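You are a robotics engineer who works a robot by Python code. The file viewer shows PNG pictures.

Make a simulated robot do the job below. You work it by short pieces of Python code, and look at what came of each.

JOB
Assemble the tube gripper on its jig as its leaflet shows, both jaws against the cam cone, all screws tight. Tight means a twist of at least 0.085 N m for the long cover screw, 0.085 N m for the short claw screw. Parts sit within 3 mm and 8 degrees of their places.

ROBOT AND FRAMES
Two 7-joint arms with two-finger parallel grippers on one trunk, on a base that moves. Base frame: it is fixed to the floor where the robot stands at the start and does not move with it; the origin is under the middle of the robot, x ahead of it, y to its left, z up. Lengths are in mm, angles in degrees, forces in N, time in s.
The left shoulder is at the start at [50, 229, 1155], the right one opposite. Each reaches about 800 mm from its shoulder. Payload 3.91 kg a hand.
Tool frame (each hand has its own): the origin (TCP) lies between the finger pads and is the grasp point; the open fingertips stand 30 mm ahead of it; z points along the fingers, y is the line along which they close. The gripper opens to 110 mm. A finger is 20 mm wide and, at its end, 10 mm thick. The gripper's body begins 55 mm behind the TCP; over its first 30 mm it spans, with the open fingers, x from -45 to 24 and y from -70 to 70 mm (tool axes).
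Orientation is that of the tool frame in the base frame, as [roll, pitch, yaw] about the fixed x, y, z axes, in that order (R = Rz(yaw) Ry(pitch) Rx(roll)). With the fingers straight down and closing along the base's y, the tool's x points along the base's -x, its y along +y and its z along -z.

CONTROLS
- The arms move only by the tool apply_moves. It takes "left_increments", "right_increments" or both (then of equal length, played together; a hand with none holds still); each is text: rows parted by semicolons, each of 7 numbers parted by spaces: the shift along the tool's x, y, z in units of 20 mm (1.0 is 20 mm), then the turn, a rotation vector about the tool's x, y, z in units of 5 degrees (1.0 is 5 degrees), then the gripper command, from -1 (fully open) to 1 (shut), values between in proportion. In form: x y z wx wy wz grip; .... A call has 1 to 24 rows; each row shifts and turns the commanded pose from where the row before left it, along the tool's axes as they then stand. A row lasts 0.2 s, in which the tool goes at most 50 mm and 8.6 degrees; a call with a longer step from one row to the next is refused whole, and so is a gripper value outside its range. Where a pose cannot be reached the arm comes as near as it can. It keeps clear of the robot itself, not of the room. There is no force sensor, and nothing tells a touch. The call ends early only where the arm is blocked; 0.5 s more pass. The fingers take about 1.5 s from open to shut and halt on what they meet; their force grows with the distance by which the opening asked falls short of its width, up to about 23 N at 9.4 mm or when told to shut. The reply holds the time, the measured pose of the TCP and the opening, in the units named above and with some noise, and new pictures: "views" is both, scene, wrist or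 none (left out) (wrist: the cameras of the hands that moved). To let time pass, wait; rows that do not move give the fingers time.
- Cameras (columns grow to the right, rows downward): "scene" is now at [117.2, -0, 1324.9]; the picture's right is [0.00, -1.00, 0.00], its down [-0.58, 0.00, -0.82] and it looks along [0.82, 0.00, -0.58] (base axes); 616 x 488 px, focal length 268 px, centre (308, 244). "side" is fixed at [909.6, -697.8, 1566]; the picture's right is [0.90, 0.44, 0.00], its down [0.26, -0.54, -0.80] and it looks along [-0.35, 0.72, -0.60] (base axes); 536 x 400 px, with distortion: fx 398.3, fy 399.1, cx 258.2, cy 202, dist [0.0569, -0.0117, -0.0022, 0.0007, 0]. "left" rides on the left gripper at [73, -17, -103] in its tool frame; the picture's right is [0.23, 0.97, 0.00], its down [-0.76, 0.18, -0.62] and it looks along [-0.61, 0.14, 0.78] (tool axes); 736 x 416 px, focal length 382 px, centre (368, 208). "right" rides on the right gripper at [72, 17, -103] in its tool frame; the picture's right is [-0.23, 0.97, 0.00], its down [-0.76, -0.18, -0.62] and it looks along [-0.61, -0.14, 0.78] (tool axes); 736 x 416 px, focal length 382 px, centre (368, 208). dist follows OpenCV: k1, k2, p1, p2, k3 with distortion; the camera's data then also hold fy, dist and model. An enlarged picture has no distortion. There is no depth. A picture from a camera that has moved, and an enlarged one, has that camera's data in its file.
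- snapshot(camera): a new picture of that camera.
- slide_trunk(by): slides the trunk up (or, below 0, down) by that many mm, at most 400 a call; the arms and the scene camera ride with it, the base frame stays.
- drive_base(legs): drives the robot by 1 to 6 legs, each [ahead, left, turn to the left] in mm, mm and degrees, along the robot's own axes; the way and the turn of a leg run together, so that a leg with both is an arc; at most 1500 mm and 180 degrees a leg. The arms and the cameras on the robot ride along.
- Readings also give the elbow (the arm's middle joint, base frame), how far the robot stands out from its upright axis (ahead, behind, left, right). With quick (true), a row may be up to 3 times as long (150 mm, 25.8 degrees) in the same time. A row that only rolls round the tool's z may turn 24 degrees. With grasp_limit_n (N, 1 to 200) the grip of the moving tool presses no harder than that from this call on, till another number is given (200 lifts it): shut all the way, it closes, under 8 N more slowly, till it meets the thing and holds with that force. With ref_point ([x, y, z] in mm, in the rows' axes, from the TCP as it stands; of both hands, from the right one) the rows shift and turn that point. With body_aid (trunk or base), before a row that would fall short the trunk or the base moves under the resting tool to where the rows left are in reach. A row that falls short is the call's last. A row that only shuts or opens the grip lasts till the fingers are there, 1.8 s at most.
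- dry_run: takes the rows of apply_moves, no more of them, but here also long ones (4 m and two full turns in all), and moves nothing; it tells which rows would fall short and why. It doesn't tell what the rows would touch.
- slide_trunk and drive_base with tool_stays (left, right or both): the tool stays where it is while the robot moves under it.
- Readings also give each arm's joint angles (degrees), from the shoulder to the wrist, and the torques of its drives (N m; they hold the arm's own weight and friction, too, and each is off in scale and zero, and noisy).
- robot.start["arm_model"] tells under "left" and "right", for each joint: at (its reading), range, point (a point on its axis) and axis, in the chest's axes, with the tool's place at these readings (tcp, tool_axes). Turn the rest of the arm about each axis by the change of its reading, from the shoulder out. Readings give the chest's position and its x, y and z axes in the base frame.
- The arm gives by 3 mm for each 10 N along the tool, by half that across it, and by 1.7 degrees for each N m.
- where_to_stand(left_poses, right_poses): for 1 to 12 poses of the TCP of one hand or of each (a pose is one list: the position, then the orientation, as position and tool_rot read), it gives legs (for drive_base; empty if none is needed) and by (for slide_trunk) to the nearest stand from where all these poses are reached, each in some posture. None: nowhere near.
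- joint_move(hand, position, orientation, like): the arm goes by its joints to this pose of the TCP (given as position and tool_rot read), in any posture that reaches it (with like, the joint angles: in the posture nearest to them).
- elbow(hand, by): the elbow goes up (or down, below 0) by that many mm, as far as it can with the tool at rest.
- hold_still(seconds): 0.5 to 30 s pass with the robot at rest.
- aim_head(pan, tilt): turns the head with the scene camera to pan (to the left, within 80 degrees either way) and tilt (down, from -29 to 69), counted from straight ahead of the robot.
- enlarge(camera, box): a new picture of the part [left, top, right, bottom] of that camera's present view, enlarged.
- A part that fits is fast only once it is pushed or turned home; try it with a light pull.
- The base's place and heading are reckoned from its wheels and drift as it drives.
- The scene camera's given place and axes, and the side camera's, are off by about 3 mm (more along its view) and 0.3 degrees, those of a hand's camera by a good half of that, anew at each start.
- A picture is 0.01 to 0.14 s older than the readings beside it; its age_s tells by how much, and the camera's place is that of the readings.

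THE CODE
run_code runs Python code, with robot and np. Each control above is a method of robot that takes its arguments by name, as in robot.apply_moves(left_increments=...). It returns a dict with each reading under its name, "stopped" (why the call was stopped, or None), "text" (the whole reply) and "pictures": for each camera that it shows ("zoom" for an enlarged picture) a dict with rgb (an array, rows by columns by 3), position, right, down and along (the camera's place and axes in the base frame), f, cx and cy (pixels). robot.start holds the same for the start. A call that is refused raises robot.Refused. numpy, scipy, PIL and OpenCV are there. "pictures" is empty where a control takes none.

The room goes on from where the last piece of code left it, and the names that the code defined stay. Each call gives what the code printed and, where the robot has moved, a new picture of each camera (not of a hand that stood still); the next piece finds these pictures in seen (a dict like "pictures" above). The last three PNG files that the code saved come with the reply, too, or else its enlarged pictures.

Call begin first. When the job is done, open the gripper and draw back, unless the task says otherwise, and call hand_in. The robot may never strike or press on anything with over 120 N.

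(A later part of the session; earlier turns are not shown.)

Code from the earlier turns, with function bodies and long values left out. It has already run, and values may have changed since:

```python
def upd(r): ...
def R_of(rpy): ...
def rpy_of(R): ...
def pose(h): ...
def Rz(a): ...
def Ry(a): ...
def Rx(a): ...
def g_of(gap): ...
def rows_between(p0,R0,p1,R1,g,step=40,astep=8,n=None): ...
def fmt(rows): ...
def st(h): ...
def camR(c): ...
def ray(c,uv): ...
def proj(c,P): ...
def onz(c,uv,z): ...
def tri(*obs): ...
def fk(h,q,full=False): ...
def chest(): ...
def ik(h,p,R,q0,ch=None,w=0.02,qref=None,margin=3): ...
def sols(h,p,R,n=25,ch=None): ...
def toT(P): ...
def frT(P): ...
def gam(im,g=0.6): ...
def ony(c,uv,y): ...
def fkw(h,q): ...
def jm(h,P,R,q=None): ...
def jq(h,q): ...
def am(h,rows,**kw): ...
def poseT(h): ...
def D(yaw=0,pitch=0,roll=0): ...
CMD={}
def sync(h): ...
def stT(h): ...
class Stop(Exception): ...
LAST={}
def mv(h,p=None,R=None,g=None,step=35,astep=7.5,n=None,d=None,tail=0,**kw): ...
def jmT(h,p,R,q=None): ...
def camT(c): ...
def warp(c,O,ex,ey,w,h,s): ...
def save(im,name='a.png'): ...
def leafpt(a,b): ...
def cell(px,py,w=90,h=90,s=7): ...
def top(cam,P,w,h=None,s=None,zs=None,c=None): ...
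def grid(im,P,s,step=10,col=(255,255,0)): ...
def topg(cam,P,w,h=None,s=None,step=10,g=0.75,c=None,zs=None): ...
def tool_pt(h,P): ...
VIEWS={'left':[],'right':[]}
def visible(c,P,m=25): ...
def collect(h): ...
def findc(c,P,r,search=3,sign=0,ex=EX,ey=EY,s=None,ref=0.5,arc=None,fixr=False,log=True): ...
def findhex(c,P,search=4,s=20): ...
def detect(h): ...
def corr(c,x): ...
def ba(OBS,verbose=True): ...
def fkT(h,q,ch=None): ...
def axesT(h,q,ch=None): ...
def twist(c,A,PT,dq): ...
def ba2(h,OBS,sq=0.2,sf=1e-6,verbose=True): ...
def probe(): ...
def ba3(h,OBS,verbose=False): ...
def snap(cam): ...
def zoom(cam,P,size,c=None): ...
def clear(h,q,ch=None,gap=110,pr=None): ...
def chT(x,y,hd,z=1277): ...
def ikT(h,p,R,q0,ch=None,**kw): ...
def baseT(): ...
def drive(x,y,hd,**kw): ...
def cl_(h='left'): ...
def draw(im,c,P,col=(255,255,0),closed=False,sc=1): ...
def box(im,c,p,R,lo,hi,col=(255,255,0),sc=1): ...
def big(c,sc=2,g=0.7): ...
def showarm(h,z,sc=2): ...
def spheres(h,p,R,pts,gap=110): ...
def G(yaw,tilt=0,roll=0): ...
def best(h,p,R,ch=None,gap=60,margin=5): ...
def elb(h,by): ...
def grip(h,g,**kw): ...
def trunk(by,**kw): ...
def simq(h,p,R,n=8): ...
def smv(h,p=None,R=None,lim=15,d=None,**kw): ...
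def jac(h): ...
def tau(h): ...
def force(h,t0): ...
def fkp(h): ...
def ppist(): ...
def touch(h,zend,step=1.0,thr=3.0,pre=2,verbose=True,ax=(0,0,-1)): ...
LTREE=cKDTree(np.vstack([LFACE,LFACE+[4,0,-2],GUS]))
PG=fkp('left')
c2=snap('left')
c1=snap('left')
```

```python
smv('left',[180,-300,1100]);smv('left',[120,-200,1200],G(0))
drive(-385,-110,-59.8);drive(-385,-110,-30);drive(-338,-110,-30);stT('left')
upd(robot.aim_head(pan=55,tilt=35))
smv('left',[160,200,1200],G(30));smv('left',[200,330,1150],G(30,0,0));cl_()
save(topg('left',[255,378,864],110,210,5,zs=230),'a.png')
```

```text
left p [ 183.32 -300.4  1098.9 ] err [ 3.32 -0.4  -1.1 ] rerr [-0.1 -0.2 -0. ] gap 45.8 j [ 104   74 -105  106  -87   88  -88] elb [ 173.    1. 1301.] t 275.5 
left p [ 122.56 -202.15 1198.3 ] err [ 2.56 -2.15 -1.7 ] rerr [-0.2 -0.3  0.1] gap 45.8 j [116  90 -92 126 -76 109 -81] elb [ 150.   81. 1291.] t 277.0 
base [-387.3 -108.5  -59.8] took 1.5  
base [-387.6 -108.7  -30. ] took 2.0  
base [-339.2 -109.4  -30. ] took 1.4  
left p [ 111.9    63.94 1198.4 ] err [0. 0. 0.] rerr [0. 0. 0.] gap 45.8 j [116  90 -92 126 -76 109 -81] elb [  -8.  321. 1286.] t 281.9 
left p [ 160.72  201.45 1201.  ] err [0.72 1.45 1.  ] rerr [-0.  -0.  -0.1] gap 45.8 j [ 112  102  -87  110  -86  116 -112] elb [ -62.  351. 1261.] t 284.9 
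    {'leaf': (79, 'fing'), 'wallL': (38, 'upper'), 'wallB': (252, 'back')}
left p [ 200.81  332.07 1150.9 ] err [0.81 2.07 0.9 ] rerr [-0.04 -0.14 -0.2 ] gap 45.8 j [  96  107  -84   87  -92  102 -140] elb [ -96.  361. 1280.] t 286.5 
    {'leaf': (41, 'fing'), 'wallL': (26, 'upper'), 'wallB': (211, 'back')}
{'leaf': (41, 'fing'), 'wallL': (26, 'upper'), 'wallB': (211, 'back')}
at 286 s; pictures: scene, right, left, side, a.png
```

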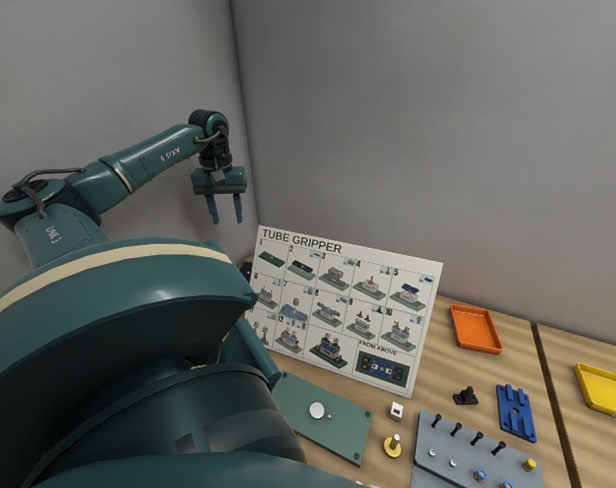

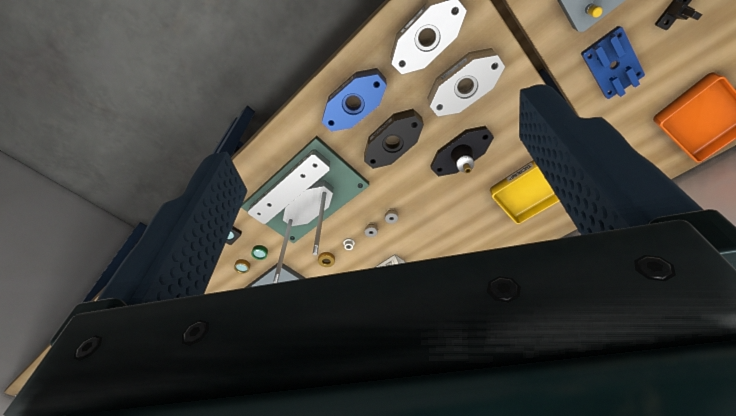

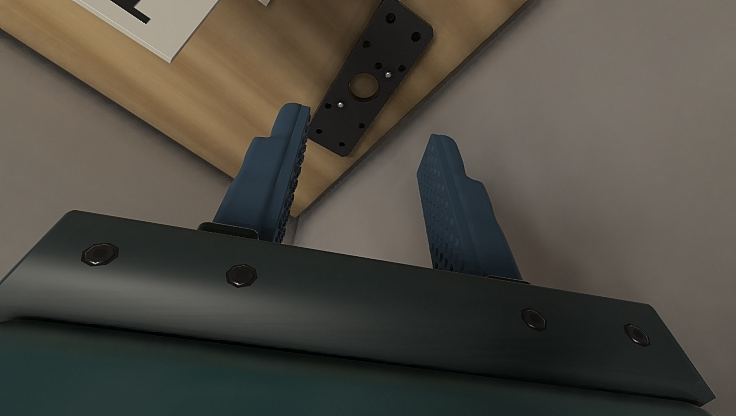

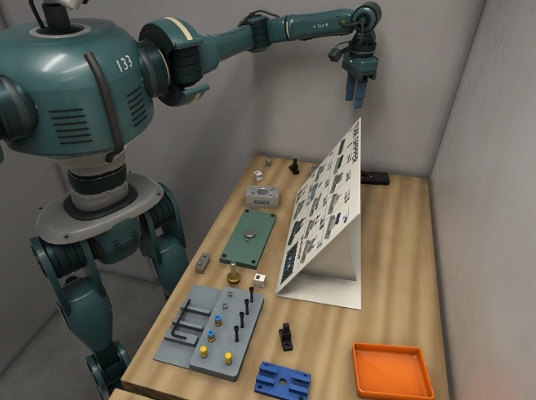

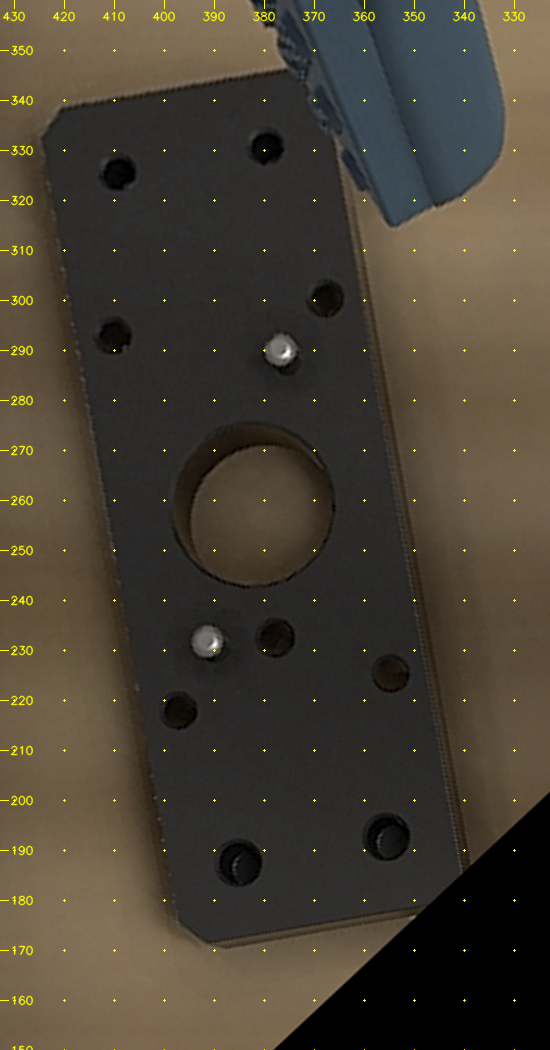

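```python
c=snap('left')
im=topg('left',[300,420,852],120,360,3,c=c,step=20,g=0.6);
z=zoom('left',[460,440,870],90);im2=big(z,1.3,0.55)
save(im,'a.png');save(im2,'b.png');ZC=z
s0=camT(robot.start['pictures']['side'])
zz=zoom('side',[430,430,880],160);save(big(zz,2,0.6),'c.png')
```

```text
at 286 s; pictures: a.png, b.png, c.png
```

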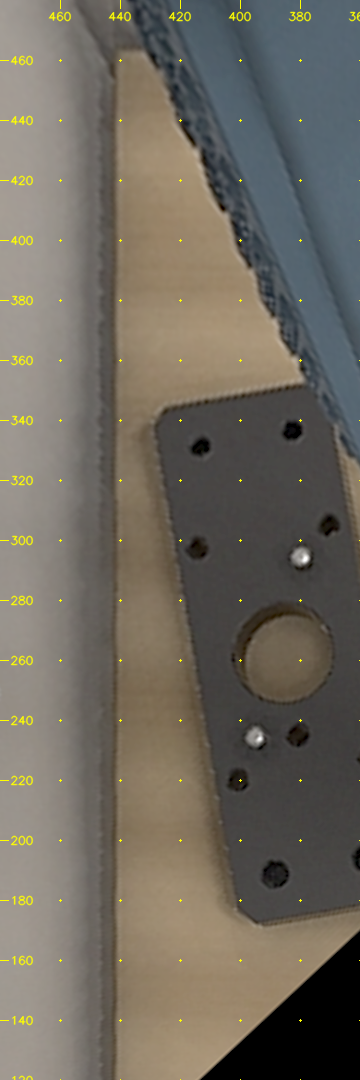

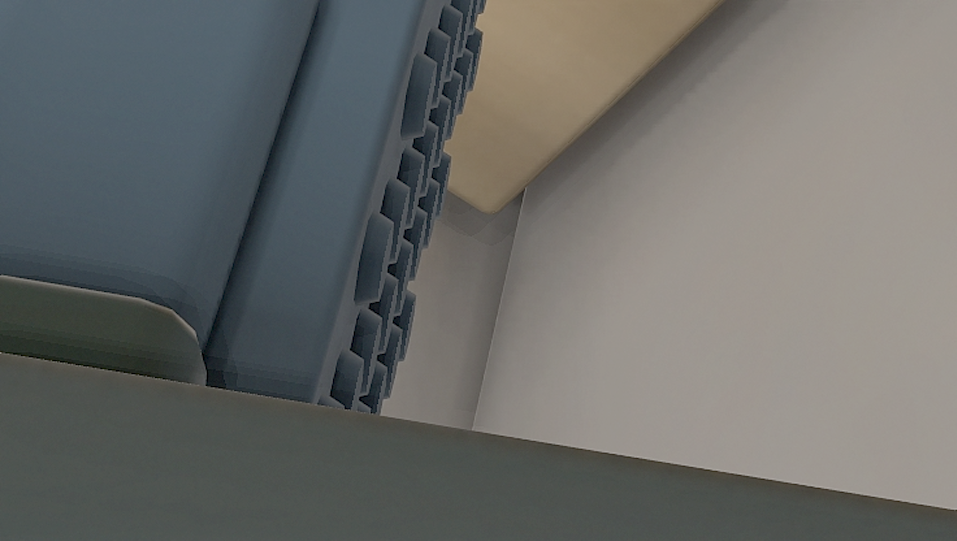

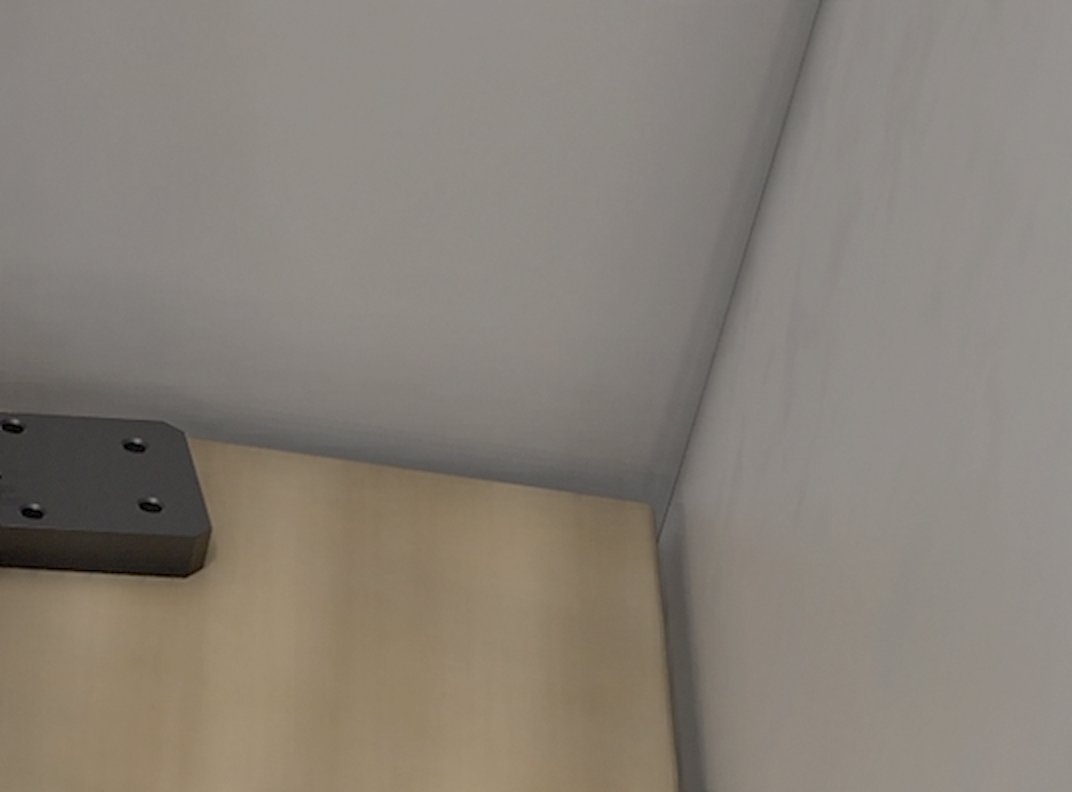

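```python
t1=onz(ZC,(492/1.3,213/1.3),852);t2=onz(zz,(652/2,507/2),852);print(t1,t2)
o1,d1=ray(ZC,(500/1.3,305/1.3));o2,d2=ray(zz,(741/2,270/2));o2=o2+(t1-t2)
s=np.linalg.solve(np.array([d1[:2],-d2[:2]]).T,(o2-o1)[:2]);print('corner',o1+s[0]*d1,o2+s[1]*d2)
for R in (G(9.7),G(9.7,0,2.5)):
    print(simq('left',[259,382,1000],R));print(simq('left',[259,382,885],R))
```

```text
[462.1  441.06 852.  ] [465.33 427.84 852.  ]
corner [467.99 449.54 865.19] [467.99 449.54 922.46]
(array([ 124.67,   97.23, -136.68,   62.67,  -89.5 ,   76.61, -171.5 ]), np.float64(7.4290811870842655), {'leaf': (42, 'fing'), 'wallL': (7, 'body'), 'wallB': (161, 'back')})
(array([  -2.98,   77.5 ,  -20.42,   53.3 ,  -90.06,   62.16, -171.5 ]), np.float64(15.859162063669848), {'leaf': (33, 'body'), 'wallL': (11, 'body'), 'wallB': (164, 'back')})
(array([ 118.1 ,   95.63, -132.8 ,   62.51,  -88.69,   75.66, -171.5 ]), np.float64(3.440348076886489), {'leaf': (43, 'fing'), 'wallL': (7, 'body'), 'wallB': (160, 'back')})
(array([   2.32,   78.05,  -27.33,   52.57,  -89.96,   62.05, -171.5 ]), np.float64(11.292983656243258), {'leaf': (32, 'body'), 'wallL': (12, 'body'), 'wallB': (162, 'back')})
at 286 s; pictures: none, as the robot has not moved
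```

```python
WALL={'L':448,'B':467}
def clear(h,q,ch=None,gap=110,pr=None):
    p,R,pts=fkT(h,q,ch)
    sp=spheres(h,p,R,pts,gap);P=np.array([s[1] for s in sp]);r=np.array([s[2] for s in sp])
    res={}
    for n,d in (('leaf',LTREE.query(P-LOFF)[0]-r),('wallL',WALL['L']-P[:,1]-r),('wallB',WALL['B']-P[:,0]-r)):
        i=d.argmin();res[n]=(round(float(d[i])),sp[i][0])
    return res
LOFF=np.array([-1,7.,0])
grip('left',g_of(72))
smv('left',[225,345,1160],G(110));smv('left',[245,355,1130],G(189.7,0,-2.5))
R=G(189.7,0,-2.5);print(R[:,2])
smv('left',[259,370,1000],R,lim=8)
save(topg('left',[259,382,866],110,190,5,zs=200),'a.png');print(simq('left',[259,381,885],R))
```

```text
gap 71.9 
left p [ 224.07  345.34 1158.4 ] err [-0.93  0.34 -1.6 ] rerr [ 0.07 -0.19  0.3 ] gap 71.9 j [ 91 103 -78  78 -93 103 -64] elb [ -69.  357. 1280.] t 290.9 
    {'leaf': (72, 'fing'), 'wallL': (39, 'upper'), 'wallB': (179, 'cam')}
left p [ 245.33  355.91 1129.3 ] err [ 0.33  0.91 -0.7 ] rerr [-0.03  0.2   0.  ] gap 71.9 j [ 86  99 -79  73 -94  98  13] elb [ -52.  348. 1282.] t 293.6 
    {'leaf': (44, 'fing'), 'wallL': (36, 'body'), 'wallB': (124, 'cam')}
[-0.01  0.04 -1.  ]
left p [ 258.45  370.45 1000.3 ] err [-0.55  0.45  0.3 ] rerr [-0.12  0.08 -0.3 ] gap 71.9 j [ 74  94 -94  64 -82  73   8] elb [ -25.  333. 1277.] t 295.4 
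    {'leaf': (51, 'body'), 'wallL': (22, 'body'), 'wallB': (110, 'cam')}
(array([  59.37,   81.09, -104.75,   47.38,  -62.24,   54.95,   -1.55]), np.float64(0.0026123607175161188), {'leaf': (50, 'fore'), 'wallL': (11, 'body'), 'wallB': (109, 'cam')})
at 295 s; pictures: scene, left, side, a.png
```

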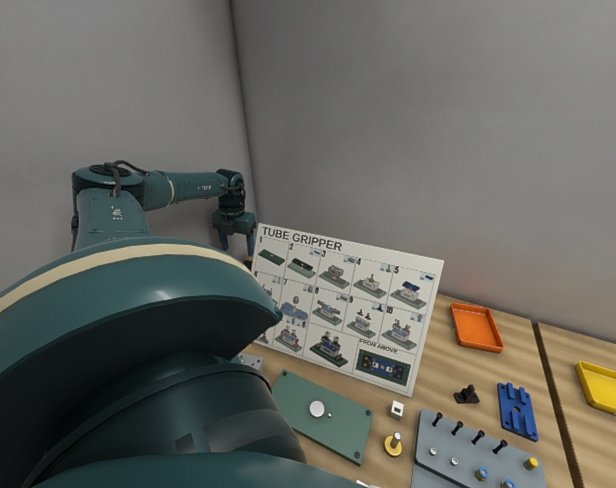

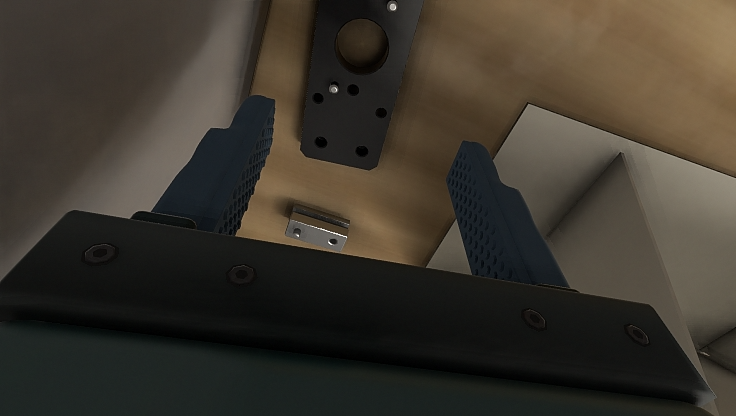

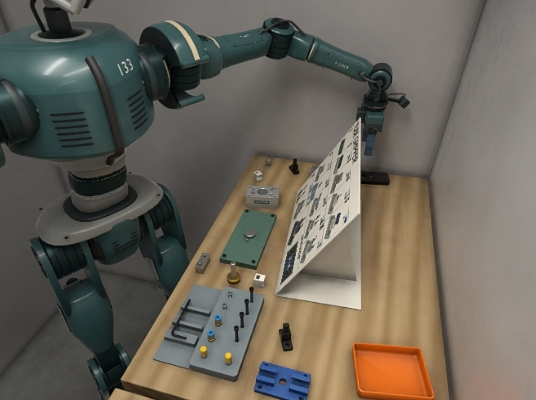

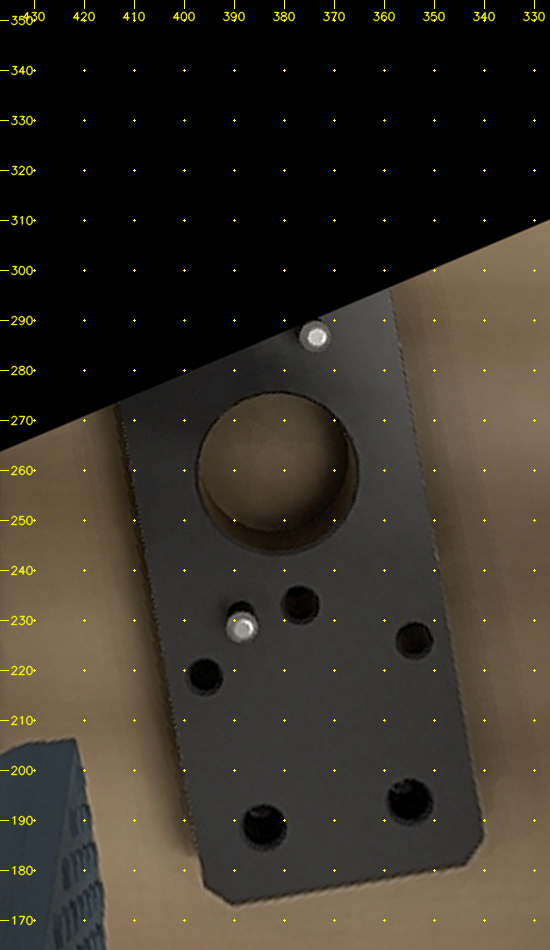

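```python
pg=np.array([258.9,381.6,857])-30*R[:,2];print(pg)
smv('left',pg+[0,0,35],R,lim=8,step=20);c0=snap('left');save(big(c0,1.3),'b.png')
smv('left',pg+[0,0,4],R,lim=8,step=10)
touch('left',12,thr=4)
mv('left',d=[0,0,2.5]);grip('left',1);PG=fkp('left');print(PG)
c1=snap('left')
smv('left',d=[0,-3,20],step=8,lim=5)
c2=snap('left');save(np.vstack([gam(c1['rgb'][:250]),gam(c2['rgb'][:250])]))
```

```text
[259.12 380.31 886.97]
left p [260.47 382.48 921.1 ] err [ 1.35  2.17 -0.87] rerr [-0.13  0.18 -0.3 ] gap 71.9 j [  64   86 -102   53  -69   60    1] elb [   7.  314. 1255.] t 296.7 
    {'leaf': (59, 'fore'), 'wallL': (10, 'body'), 'wallB': (109, 'cam')}
left p [259.52 380.52 892.2 ] err [0.4  0.21 1.23] rerr [-0.12  0.08 -0.3 ] gap 71.9 j [  60   82 -103   48  -64   56   -1] elb [  19.  301. 1243.] t 298.0 
    {'leaf': (51, 'fore'), 'wallL': (11, 'body'), 'wallB': (109, 'cam')}
touch True cmd [259.12 380.31 879.97] fk [258.58 382.13 880.98] F [-0.7 -0.8 -2.4 -0.2 -0.7 -0.7 -3.3 -3.3 -2.7  1.3  4.9]
gap 58.2 
[258.77 382.61 882.3 ]
left p [259.07 378.56 904.5 ] err [-0.05  1.25  2.03] rerr [-0.23  0.16  0.1 ] gap 58.1 j [  61   84 -102   51  -66   58    1] elb [   9.  307. 1246.] t 306.4 
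    {'leaf': (53, 'fore'), 'wallL': (12, 'body'), 'wallB': (109, 'cam')}
at 306 s; pictures: scene, left, side, b.png, a.png
```

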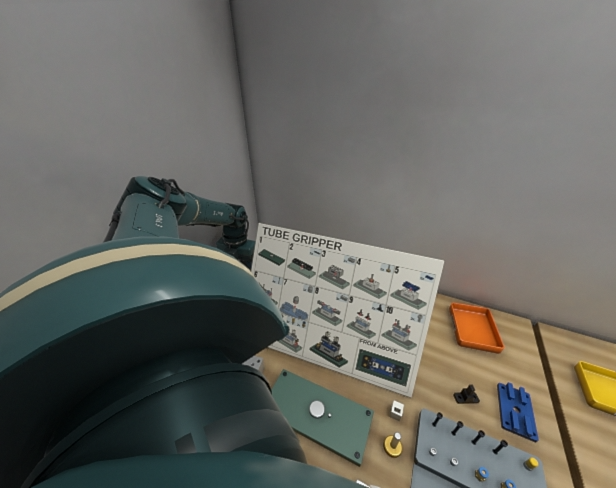

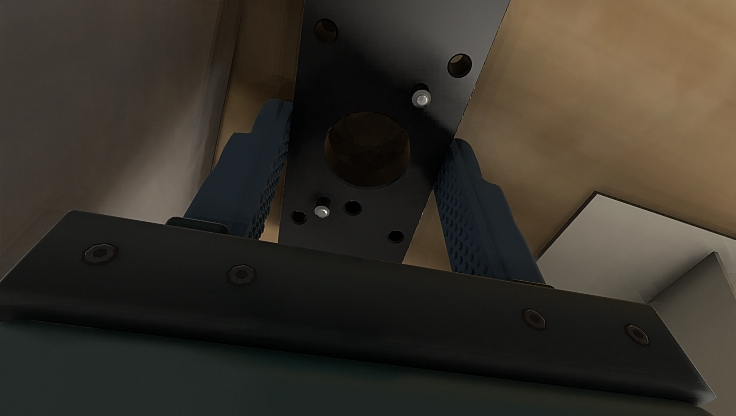

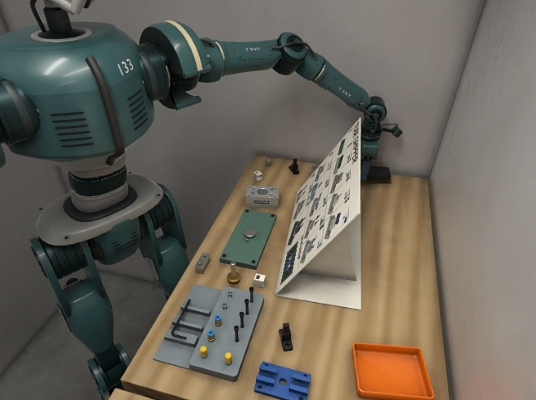

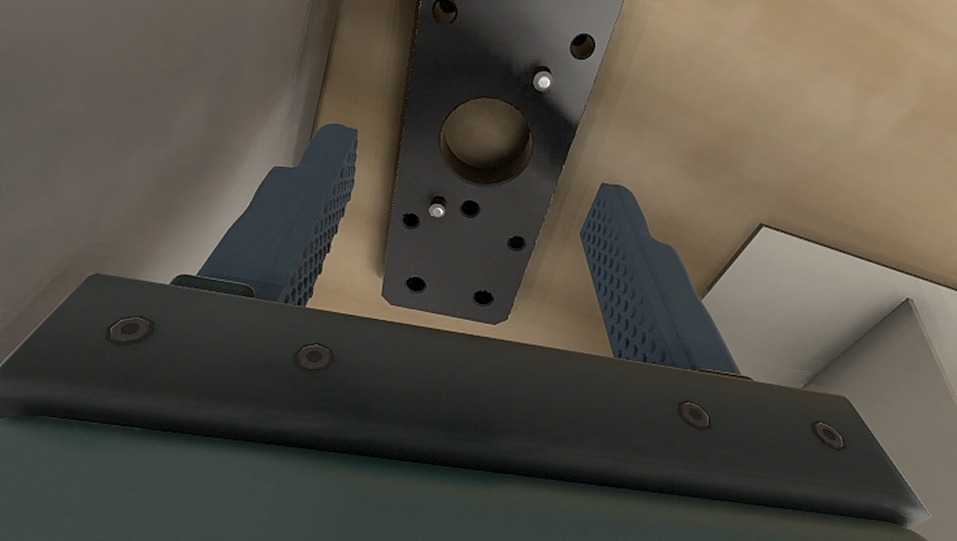

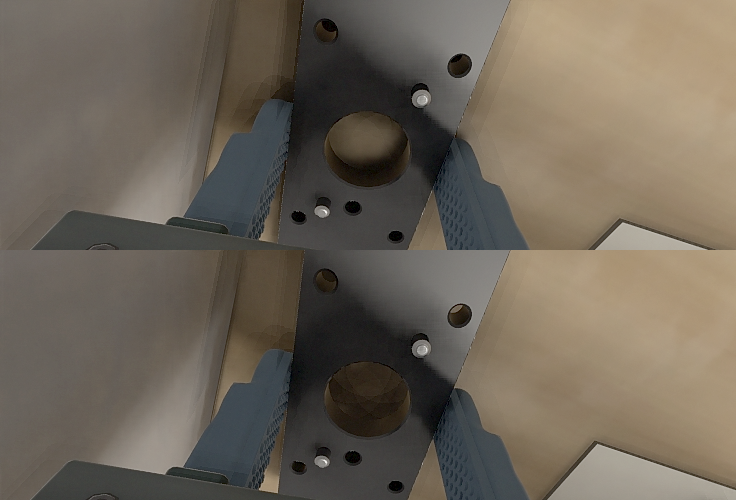

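```python
smv('left',[256,368,1000],G(185),step=20,lim=8);smv('left',[60,345,1020],G(182),step=20);smv('left',[-10,150,1050],G(220),step=20);smv('left',[20,-50,1060],G(240),step=20)
drive(-390,-140,-30);drive(-390,-140,0);stT('left');cl_();stT('right')
upd(robot.aim_head(pan=15,tilt=45))
trunk(-60);stT('left');cl_()
```

```text
left p [ 254.49  371.55 1001.1 ] err [-1.51  3.55  1.1 ] rerr [ 0.   0.  -0.1] gap 58.1 j [ 70  95 -91  64 -79  72   2] elb [ -31.  337. 1279.] t 307.8 
    {'leaf': (53, 'body'), 'wallL': (19, 'body'), 'wallB': (112, 'cam')}
left p [  60.85  347.41 1020.4 ] err [0.85 2.41 0.4 ] rerr [-0.21  0.19 -0.1 ] gap 58.1 j [ 67 131 -97 111 -84  62  10] elb [-206.  364. 1346.] t 310.2 
    {'leaf': (93, 'fing'), 'wallL': (27, 'upper'), 'wallB': (305, 'cam')}
REFUSE [ 52. 126. -78. 143. -87.  63.  88.] 23.9 {'leaf': (89, 'fing'), 'wallL': (29, 'upper'), 'wallB': (316, 'cam')}
Traceback (most recent call last):
  File "code68", line 1, in <module>
    smv('left',[256,368,1000],G(185),step=20,lim=8);smv('left',[60,345,1020],G(182),step=20);smv('left',[-10,150,1050],G(220),step=20);smv('left',[20,-50,1060],G(240),step=20)
                                                                                             ~~~^^^^^^^^^^^^^^^^^^^^^^^^^^^^^^^^^^^^^^
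  File "code45", line 15, in smv
    print('REFUSE',np.round(q),round(e,1),c);raise Stop()
                                             ^^^^^^^^^^^^
Stop
at 310 s; pictures: scene, left, side
```

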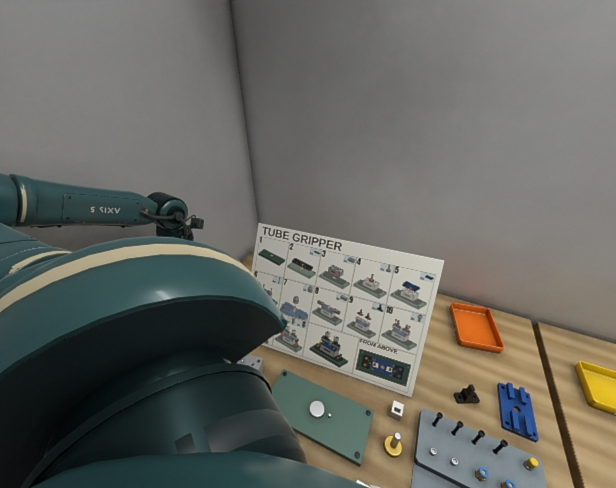

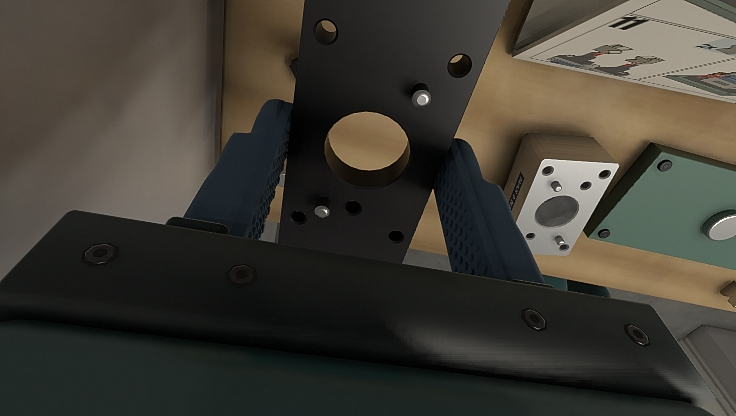

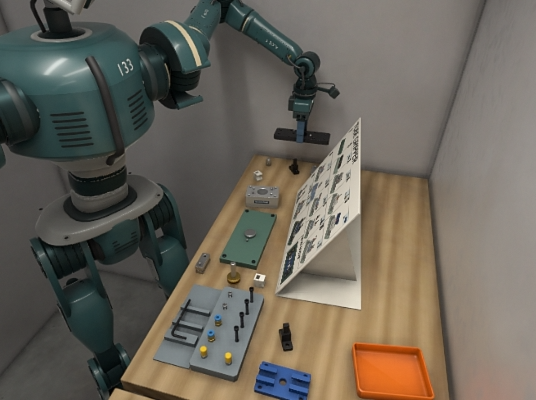

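```python
drive(-420,-150,-30);stT('left')
smv('left',[30,150,1050],G(205),step=20);smv('left',[20,-100,1060],G(235),step=20)
drive(-420,-150,0);stT('left');cl_()
drive(-390,-140,0);stT('left');cl_();stT('right')
upd(robot.aim_head(pan=15,tilt=45))
```

```text
base [-420.1 -152.   -30.1] took 1.7  
left p [ -21.34  305.14 1021.1 ] err [0. 0. 0.] rerr [0. 0. 0.] gap 58.1 j [ 67 131 -97 111 -84  62  10] elb [-290.  326. 1348.] t 311.9 
left p [  29.36  146.93 1048.2 ] err [-0.64 -3.07 -1.8 ] rerr [ 0.   0.  -0.2] gap 58.1 j [ 63 114 -79 125 -89  72  66] elb [-198.  321. 1331.] t 314.2 
left p [  18.99 -101.95 1060.9 ] err [-1.01 -1.95  0.9 ] rerr [-0.15 -0.38 -0.2 ] gap 58.1 j [ 70  67 -72 127 -97  94 143] elb [  -7.  195. 1232.] t 317.3 
base [-420.5 -152.3   -0.6] took 2.0  
left p [ -59.72  108.21 1061.  ] err [0. 0. 0.] rerr [0. 0. 0.] gap 58.1 j [ 70  67 -72 127 -97  94 143] elb [-232.  354. 1233.] t 319.3 
{'leaf': (185, 'fing'), 'wallL': (40, 'upper'), 'wallB': (471, 'body')}
base [-390.3 -139.    -0.6] took 1.5  
left p [ -31.66  119.31 1061.2 ] err [0. 0. 0.] rerr [0. 0. 0.] gap 58.1 j [ 70  67 -72 127 -97  94 143] elb [-202.  365. 1232.] t 320.8 
{'leaf': (158, 'fing'), 'wallL': (27, 'upper'), 'wallB': (441, 'body')}
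right p [ -21.42 -446.26 1345.1 ] err [0. 0. 0.] rerr [0. 0. 0.] gap 110.2 j [ 140   59 -104  101  -59  113 -134] elb [-225. -629. 1407.] t 320.8
at 322 s; pictures: scene, right, left, side
```

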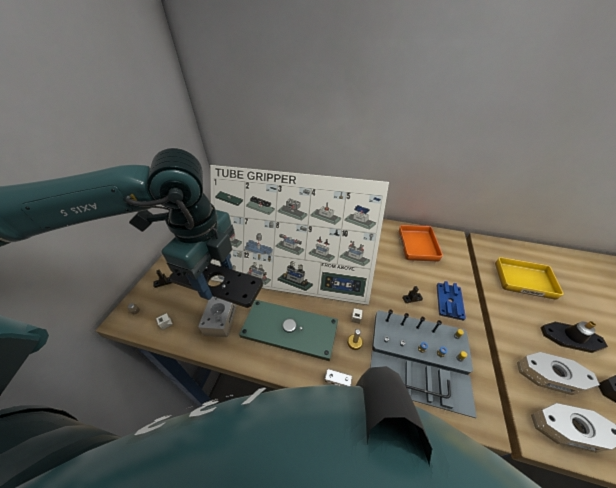

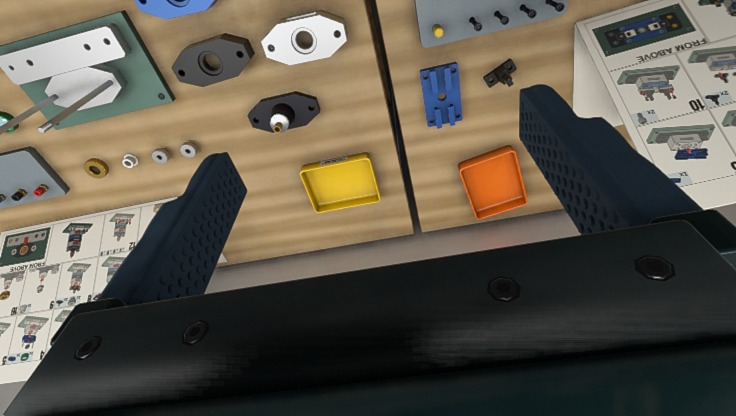

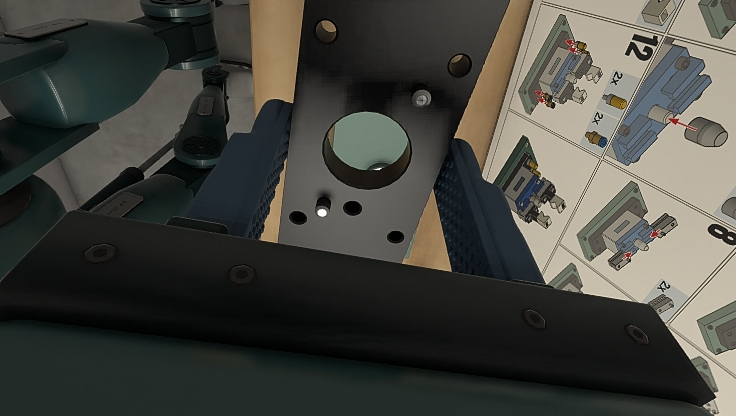

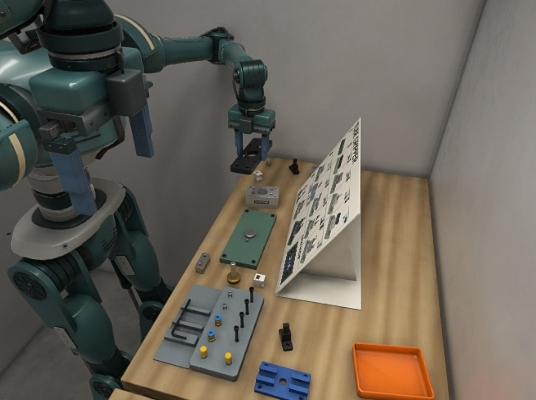

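```python
elb('left',110)
smv('left',[20,270,1060],G(185),step=25)
smv('right',[-30,-250,1200],G(0));smv('right',[-20,-60,1030],G(0))
c=snap('right');save(topg('right',[0,0,866],260,130,4.5,c=c),'a.png')
```

```text
elbow {} None
left p [ -31.56  119.29 1061.1 ] err [ 0.1  -0.02 -0.1 ] rerr [-0.1   0.01  0.  ] gap 58.1 j [ 120   62 -130  127  -87   72  144] elb [-191.  356. 1345.] t 324.1 
{'leaf': (157, 'fing'), 'wallL': (38, 'upper'), 'wallB': (440, 'body')}
REFUSE [ 122.   76. -132.  106.  -86.   78.   32.] 0.0 {'leaf': (123, 'cam'), 'wallL': (8, 'upper'), 'wallB': (347, 'cam')}
Traceback (most recent call last):
  File "code70", line 2, in <module>
    smv('left',[20,270,1060],G(185),step=25)
    ~~~^^^^^^^^^^^^^^^^^^^^^^^^^^^^^^^^^^^^^
  File "code45", line 15, in smv
    print('REFUSE',np.round(q),round(e,1),c);raise Stop()
                                             ^^^^^^^^^^^^
Stop
at 324 s; pictures: scene, side
```

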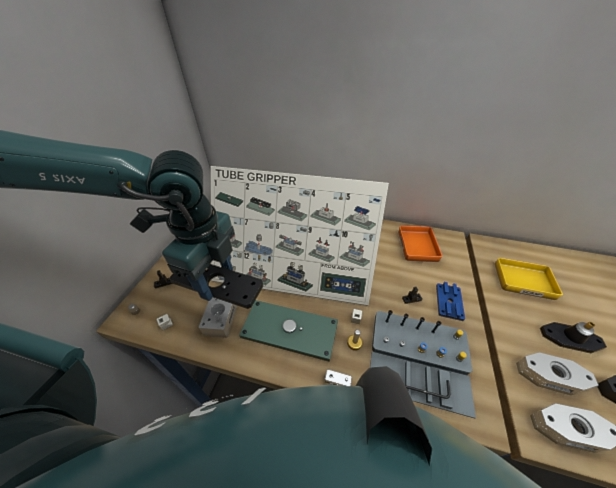

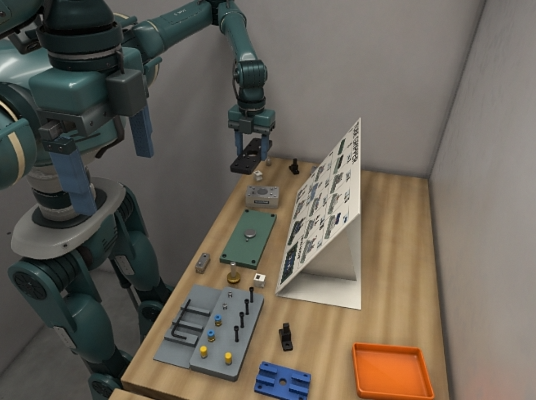

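```python
drive(-380,-175,0);trunk(-60);stT('left');cl_()
smv('left',[0,260,1040],G(185),step=25)
smv('right',[-30,-300,1200],G(0));smv('right',[-20,-60,1030],G(0))
c=snap('right');save(topg('right',[0,0,866],260,130,4.5,c=c),'a.png')
```

```text
base [-380.2 -173.5   -0.8] took 1.6  
trunk 1217.1  
left p [ -20.75   83.88 1001.4 ] err [0. 0. 0.] rerr [0. 0. 0.] gap 58.1 j [ 120   62 -130  127  -87   72  144] elb [-181.  319. 1284.] t 327.0 
{'leaf': (120, 'fing'), 'wallL': (72, 'upper'), 'wallB': (428, 'body')}
left p [   0.8   260.82 1040.7 ] err [0.8  0.82 0.7 ] rerr [-0.02  0.2   0.3 ] gap 58.1 j [ 116   86 -116  109  -88   90   29] elb [-279.  360. 1231.] t 329.7 
    {'leaf': (128, 'cam'), 'wallL': (31, 'upper'), 'wallB': (366, 'cam')}
right p [ -29.29 -296.82 1195.8 ] err [ 0.71  3.18 -4.2 ] rerr [-0.2 -0.1  0.2] gap 110.2 j [ 131   38 -103  115  -56   88 -108] elb [-138. -580. 1381.] t 331.3 
right p [ -17.71  -59.53 1026.4 ] err [ 2.29  0.47 -3.6 ] rerr [-0.1 -0.1  0.2] gap 110.2 j [ 111   -9 -110   88  -67   69  -92] elb [ -47. -342. 1316.] t 333.5
at 333 s; pictures: scene, right, left, side, a.png
```

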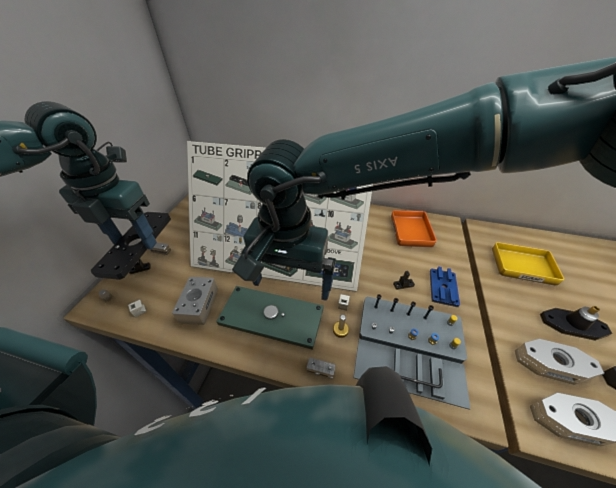

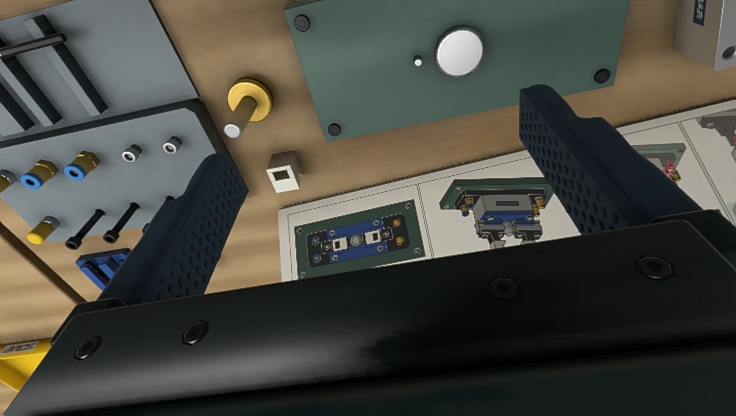

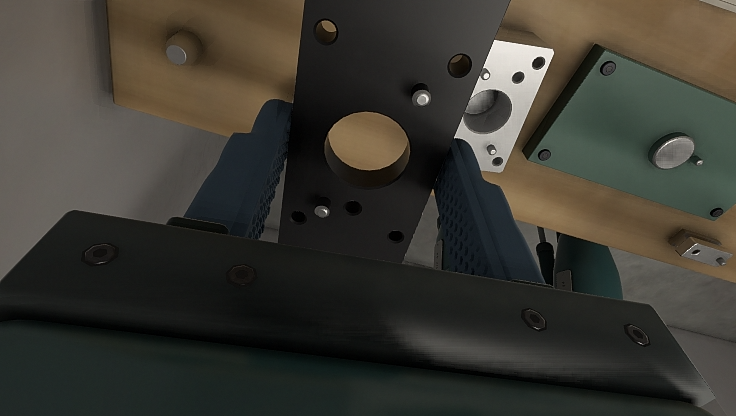

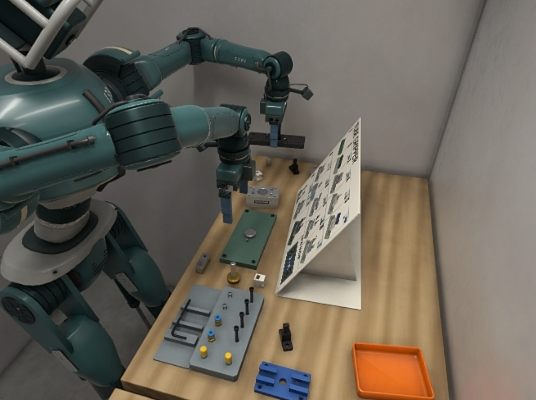

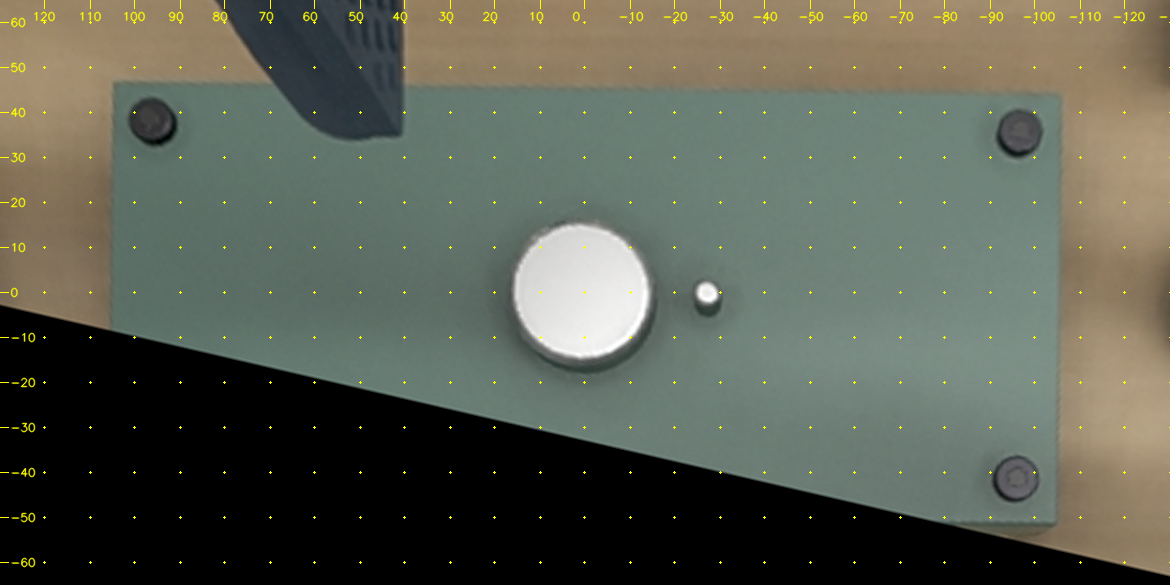

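```python
def resync(h):
    p=(poseT(h)[0]+fkp(h))/2;CMD[h]=(p,CMD[h][1])
elb('right',-70);upd(robot.hold_still(seconds=0.5));resync('right')
FE={'boss':([-2,0,874],45),'s1':([36.5,94,870],25),'s2':([-39,95,870],25),'s3':([34,-95,870],25),'s4':([-41.5,-94,870],25)}
VIEWS['right']=[]
for p,R in [([-20,-20,1000],G(0)),([-10,-10,950],G(40,-10)),([-10,-30,955],G(0,12)),([0,10,970],G(-50)),([0,20,960],G(-90,10)),([0,0,950],G(-90,-12)),([10,10,980],G(-135)),([10,0,970],G(-180,0)),([0,-10,950],G(-180,10,10)),([0,-20,970],G(-225)),([0,-20,950],G(-250,15))]:
    smv('right',p,R);collect('right')
OBSR=detect('right')
P0={'boss':[-2,0,874],'pin':[-2,-27,874],'s1':[36.5,94,870],'s2':[-39,95,870],'s3':[34,-95,870],'s4':[-41.5,-94,870]}
xr=ba3('right',OBSR)
```

```text
elbow {} None
right p [ -18.93  -59.01 1027.7 ] err [ 1.07  0.99 -2.3 ] rerr [ 0.1 -0.2  0.1] gap 110.2 j [ 97  -5 -97  88 -83  83 -88] elb [ -27. -360. 1251.] t 334.6 
{'leaf': (167, 'fing'), 'wallL': (435, 'fing'), 'wallB': (440, 'upper')}
right p [ -20.38  -22.3  1000.2 ] err [-0.38 -2.3   0.2 ] rerr [-0.  -0.1 -0. ] gap 110.2 j [ 94 -13 -99  80 -85  81 -89] elb [ -36. -322. 1232.] t 335.9 
right p [ -20.55  -22.68 1000.4 ] err [-0.55 -2.68  0.4 ] rerr [ 0.1 -0.1  0. ] gap 110.2 j [ 94 -13 -99  80 -85  81 -89] elb [ -35. -319. 1236.] t 336.4 
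['boss', 's1', 's3', 's4']
right p [-10.1  -10.61 951.4 ] err [-0.1  -0.61  1.4 ] rerr [0.15 0.13 0.17] gap 110.2 j [  86  -21 -101   61  -82   87 -140] elb [ -49. -281. 1193.] t 338.1 
right p [ -9.96 -10.43 951.2 ] err [ 0.04 -0.43  1.2 ] rerr [ 0.28 -0.03 -0.03] gap 110.2 j [  86  -21 -101   61  -82   87 -140] elb [ -49. -281. 1193.] t 338.6 
['boss', 's2', 's3']
right p [-10.36 -30.56 955.4 ] err [-0.36 -0.56  0.4 ] rerr [ 0.1  -0.   -0.38] gap 110.2 j [  92  -13 -106   86  -99   75  -79] elb [ -34. -321. 1224.] t 340.4 
right p [-10.27 -30.58 955.4 ] err [-0.27 -0.58  0.4 ] rerr [ 0.1  -0.   -0.08] gap 110.2 j [  92  -13 -106   86  -99   75  -80] elb [ -34. -321. 1224.] t 340.9 
['boss', 's1', 's3', 's4']
right p [  1.46  10.   971.3 ] err [ 1.46 -0.    1.3 ] rerr [-0.35  0.1  -0.2 ] gap 110.2 j [ 88 -20 -99  66 -88  82 -45] elb [ -45. -280. 1206.] t 342.8 
right p [  1.59   9.57 970.8 ] err [ 1.59 -0.43  0.8 ] rerr [-0.22 -0.05 -0.2 ] gap 110.2 j [  88  -20 -100   66  -88   82  -45] elb [ -46. -281. 1210.] t 343.3 
['boss', 's4']
REFUSE [  78.  -22.  -90.   62. -103.   94.   -7.] 18.7 {'leaf': (67, 'fing'), 'wallL': (325, 'cam'), 'wallB': (397, 'fing')}
Traceback (most recent call last):
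  File "code72", line 7, in <module>
    smv('right',p,R);collect('right')
    ~~~^^^^^^^^^^^^^
  File "code45", line 15, in smv
    print('REFUSE',np.round(q),round(e,1),c);raise Stop()
                                             ^^^^^^^^^^^^
Stop
at 343 s; pictures: scene, right, side, 636_zoom.png, 640_zoom.png, 641_zoom.png
```

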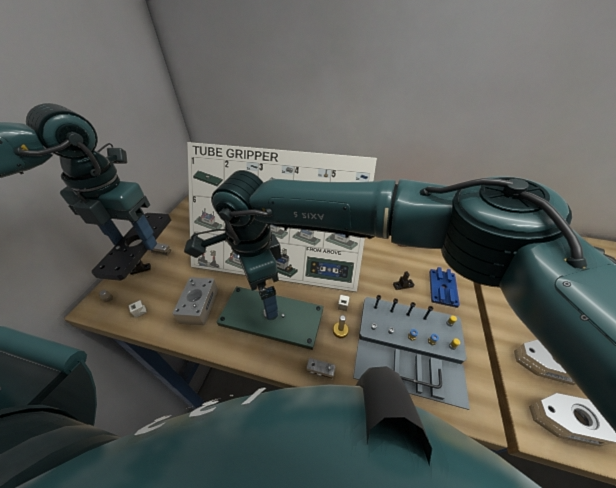

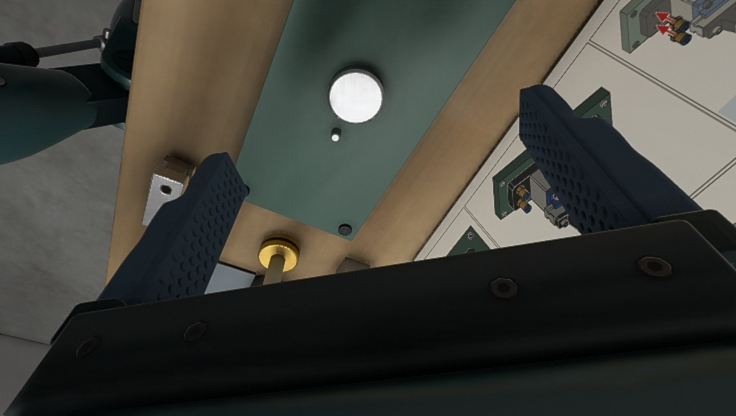

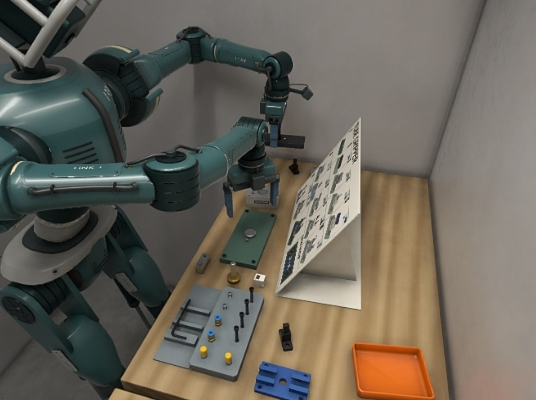

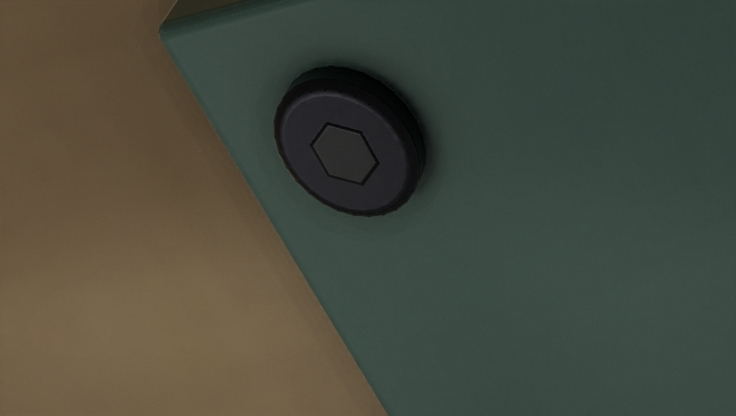

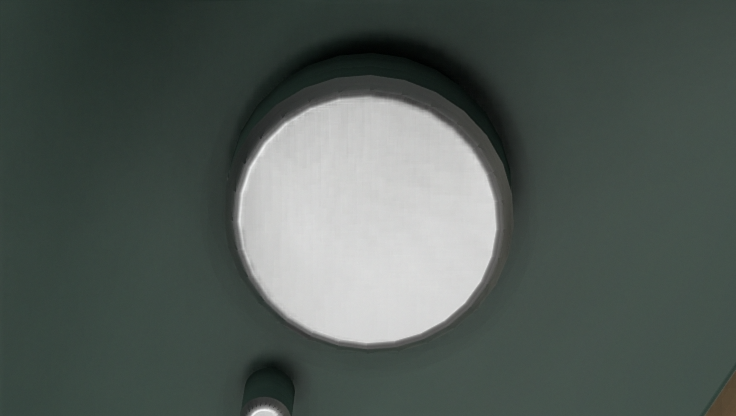

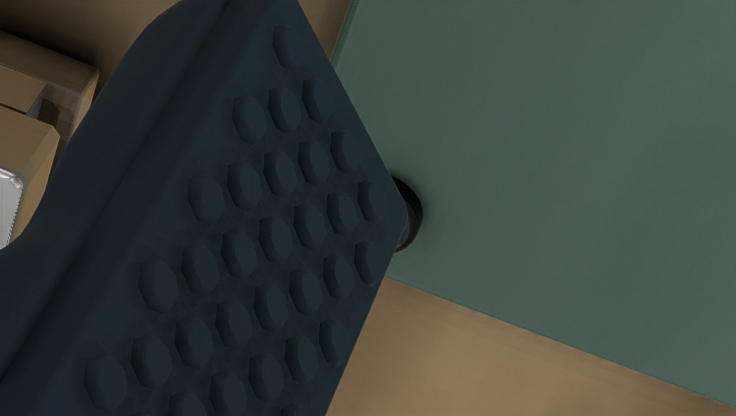

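```python
smv('right',[-20,-330,1080],G(-20));smv('left',[10,110,1050],G(175),step=25)
drive(-375,-155,15);upd(robot.hold_still(seconds=0.5));resync('left');resync('right');stT('left');cl_();stT('right')
upd(robot.aim_head(pan=5,tilt=45))
VIEWS['right']=[]
smv('right',[-20,-100,1030],G(0));smv('right',[-20,-20,1000],G(0))
c=snap('right');save(topg('right',[0,0,870],260,130,4.5,c=c),'a.png')
```

```text
right p [ -20.15 -330.83 1083.  ] err [-0.15 -0.83  3.  ] rerr [ 0.09 -0.35  0.2 ] gap 110.2 j [100  46 -91 123 -80  92 -84] elb [-112. -618. 1258.] t 345.9 
left p [   9.88  110.16 1047.6 ] err [-0.12  0.16 -2.4 ] rerr [-0.18  0.22  0.  ] gap 58.1 j [ 116   66 -117  119  -82   83   46] elb [-193.  329. 1276.] t 347.9 
base [-373.8 -155.1   14.7] took 1.9  
left p [ -74.87  222.68 1049.1 ] err [-0.09 -0.18 -0.15] rerr [-0.1  -0.02  0.  ] gap 58.1 j [ 117   66 -117  119  -82   83   46] elb [-329.  383. 1274.] t 350.3 
{'leaf': (200, 'cam'), 'wallL': (13, 'upper'), 'wallB': (444, 'cam')}
right p [  14.47 -210.51 1081.2 ] err [-0.55 -0.36 -0.55] rerr [-0.01 -0.1   0.  ] gap 110.2 j [100  46 -91 123 -81  92 -84] elb [   3. -510. 1261.] t 350.3 
right p [ -20.17  -99.41 1032.5 ] err [-0.17  0.59  2.5 ] rerr [-0.   0.  -0.1] gap 110.2 j [ 96  24 -95 115 -86  86 -75] elb [  41. -392. 1243.] t 352.7 
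right p [-18.35 -20.02 999.8 ] err [ 1.65 -0.02 -0.2 ] rerr [ 0.   0.1 -0.2] gap 110.2 j [ 92   9 -96  99 -89  84 -75] elb [  39. -314. 1223.] t 353.7
at 354 s; pictures: scene, right, left, side, a.png
```

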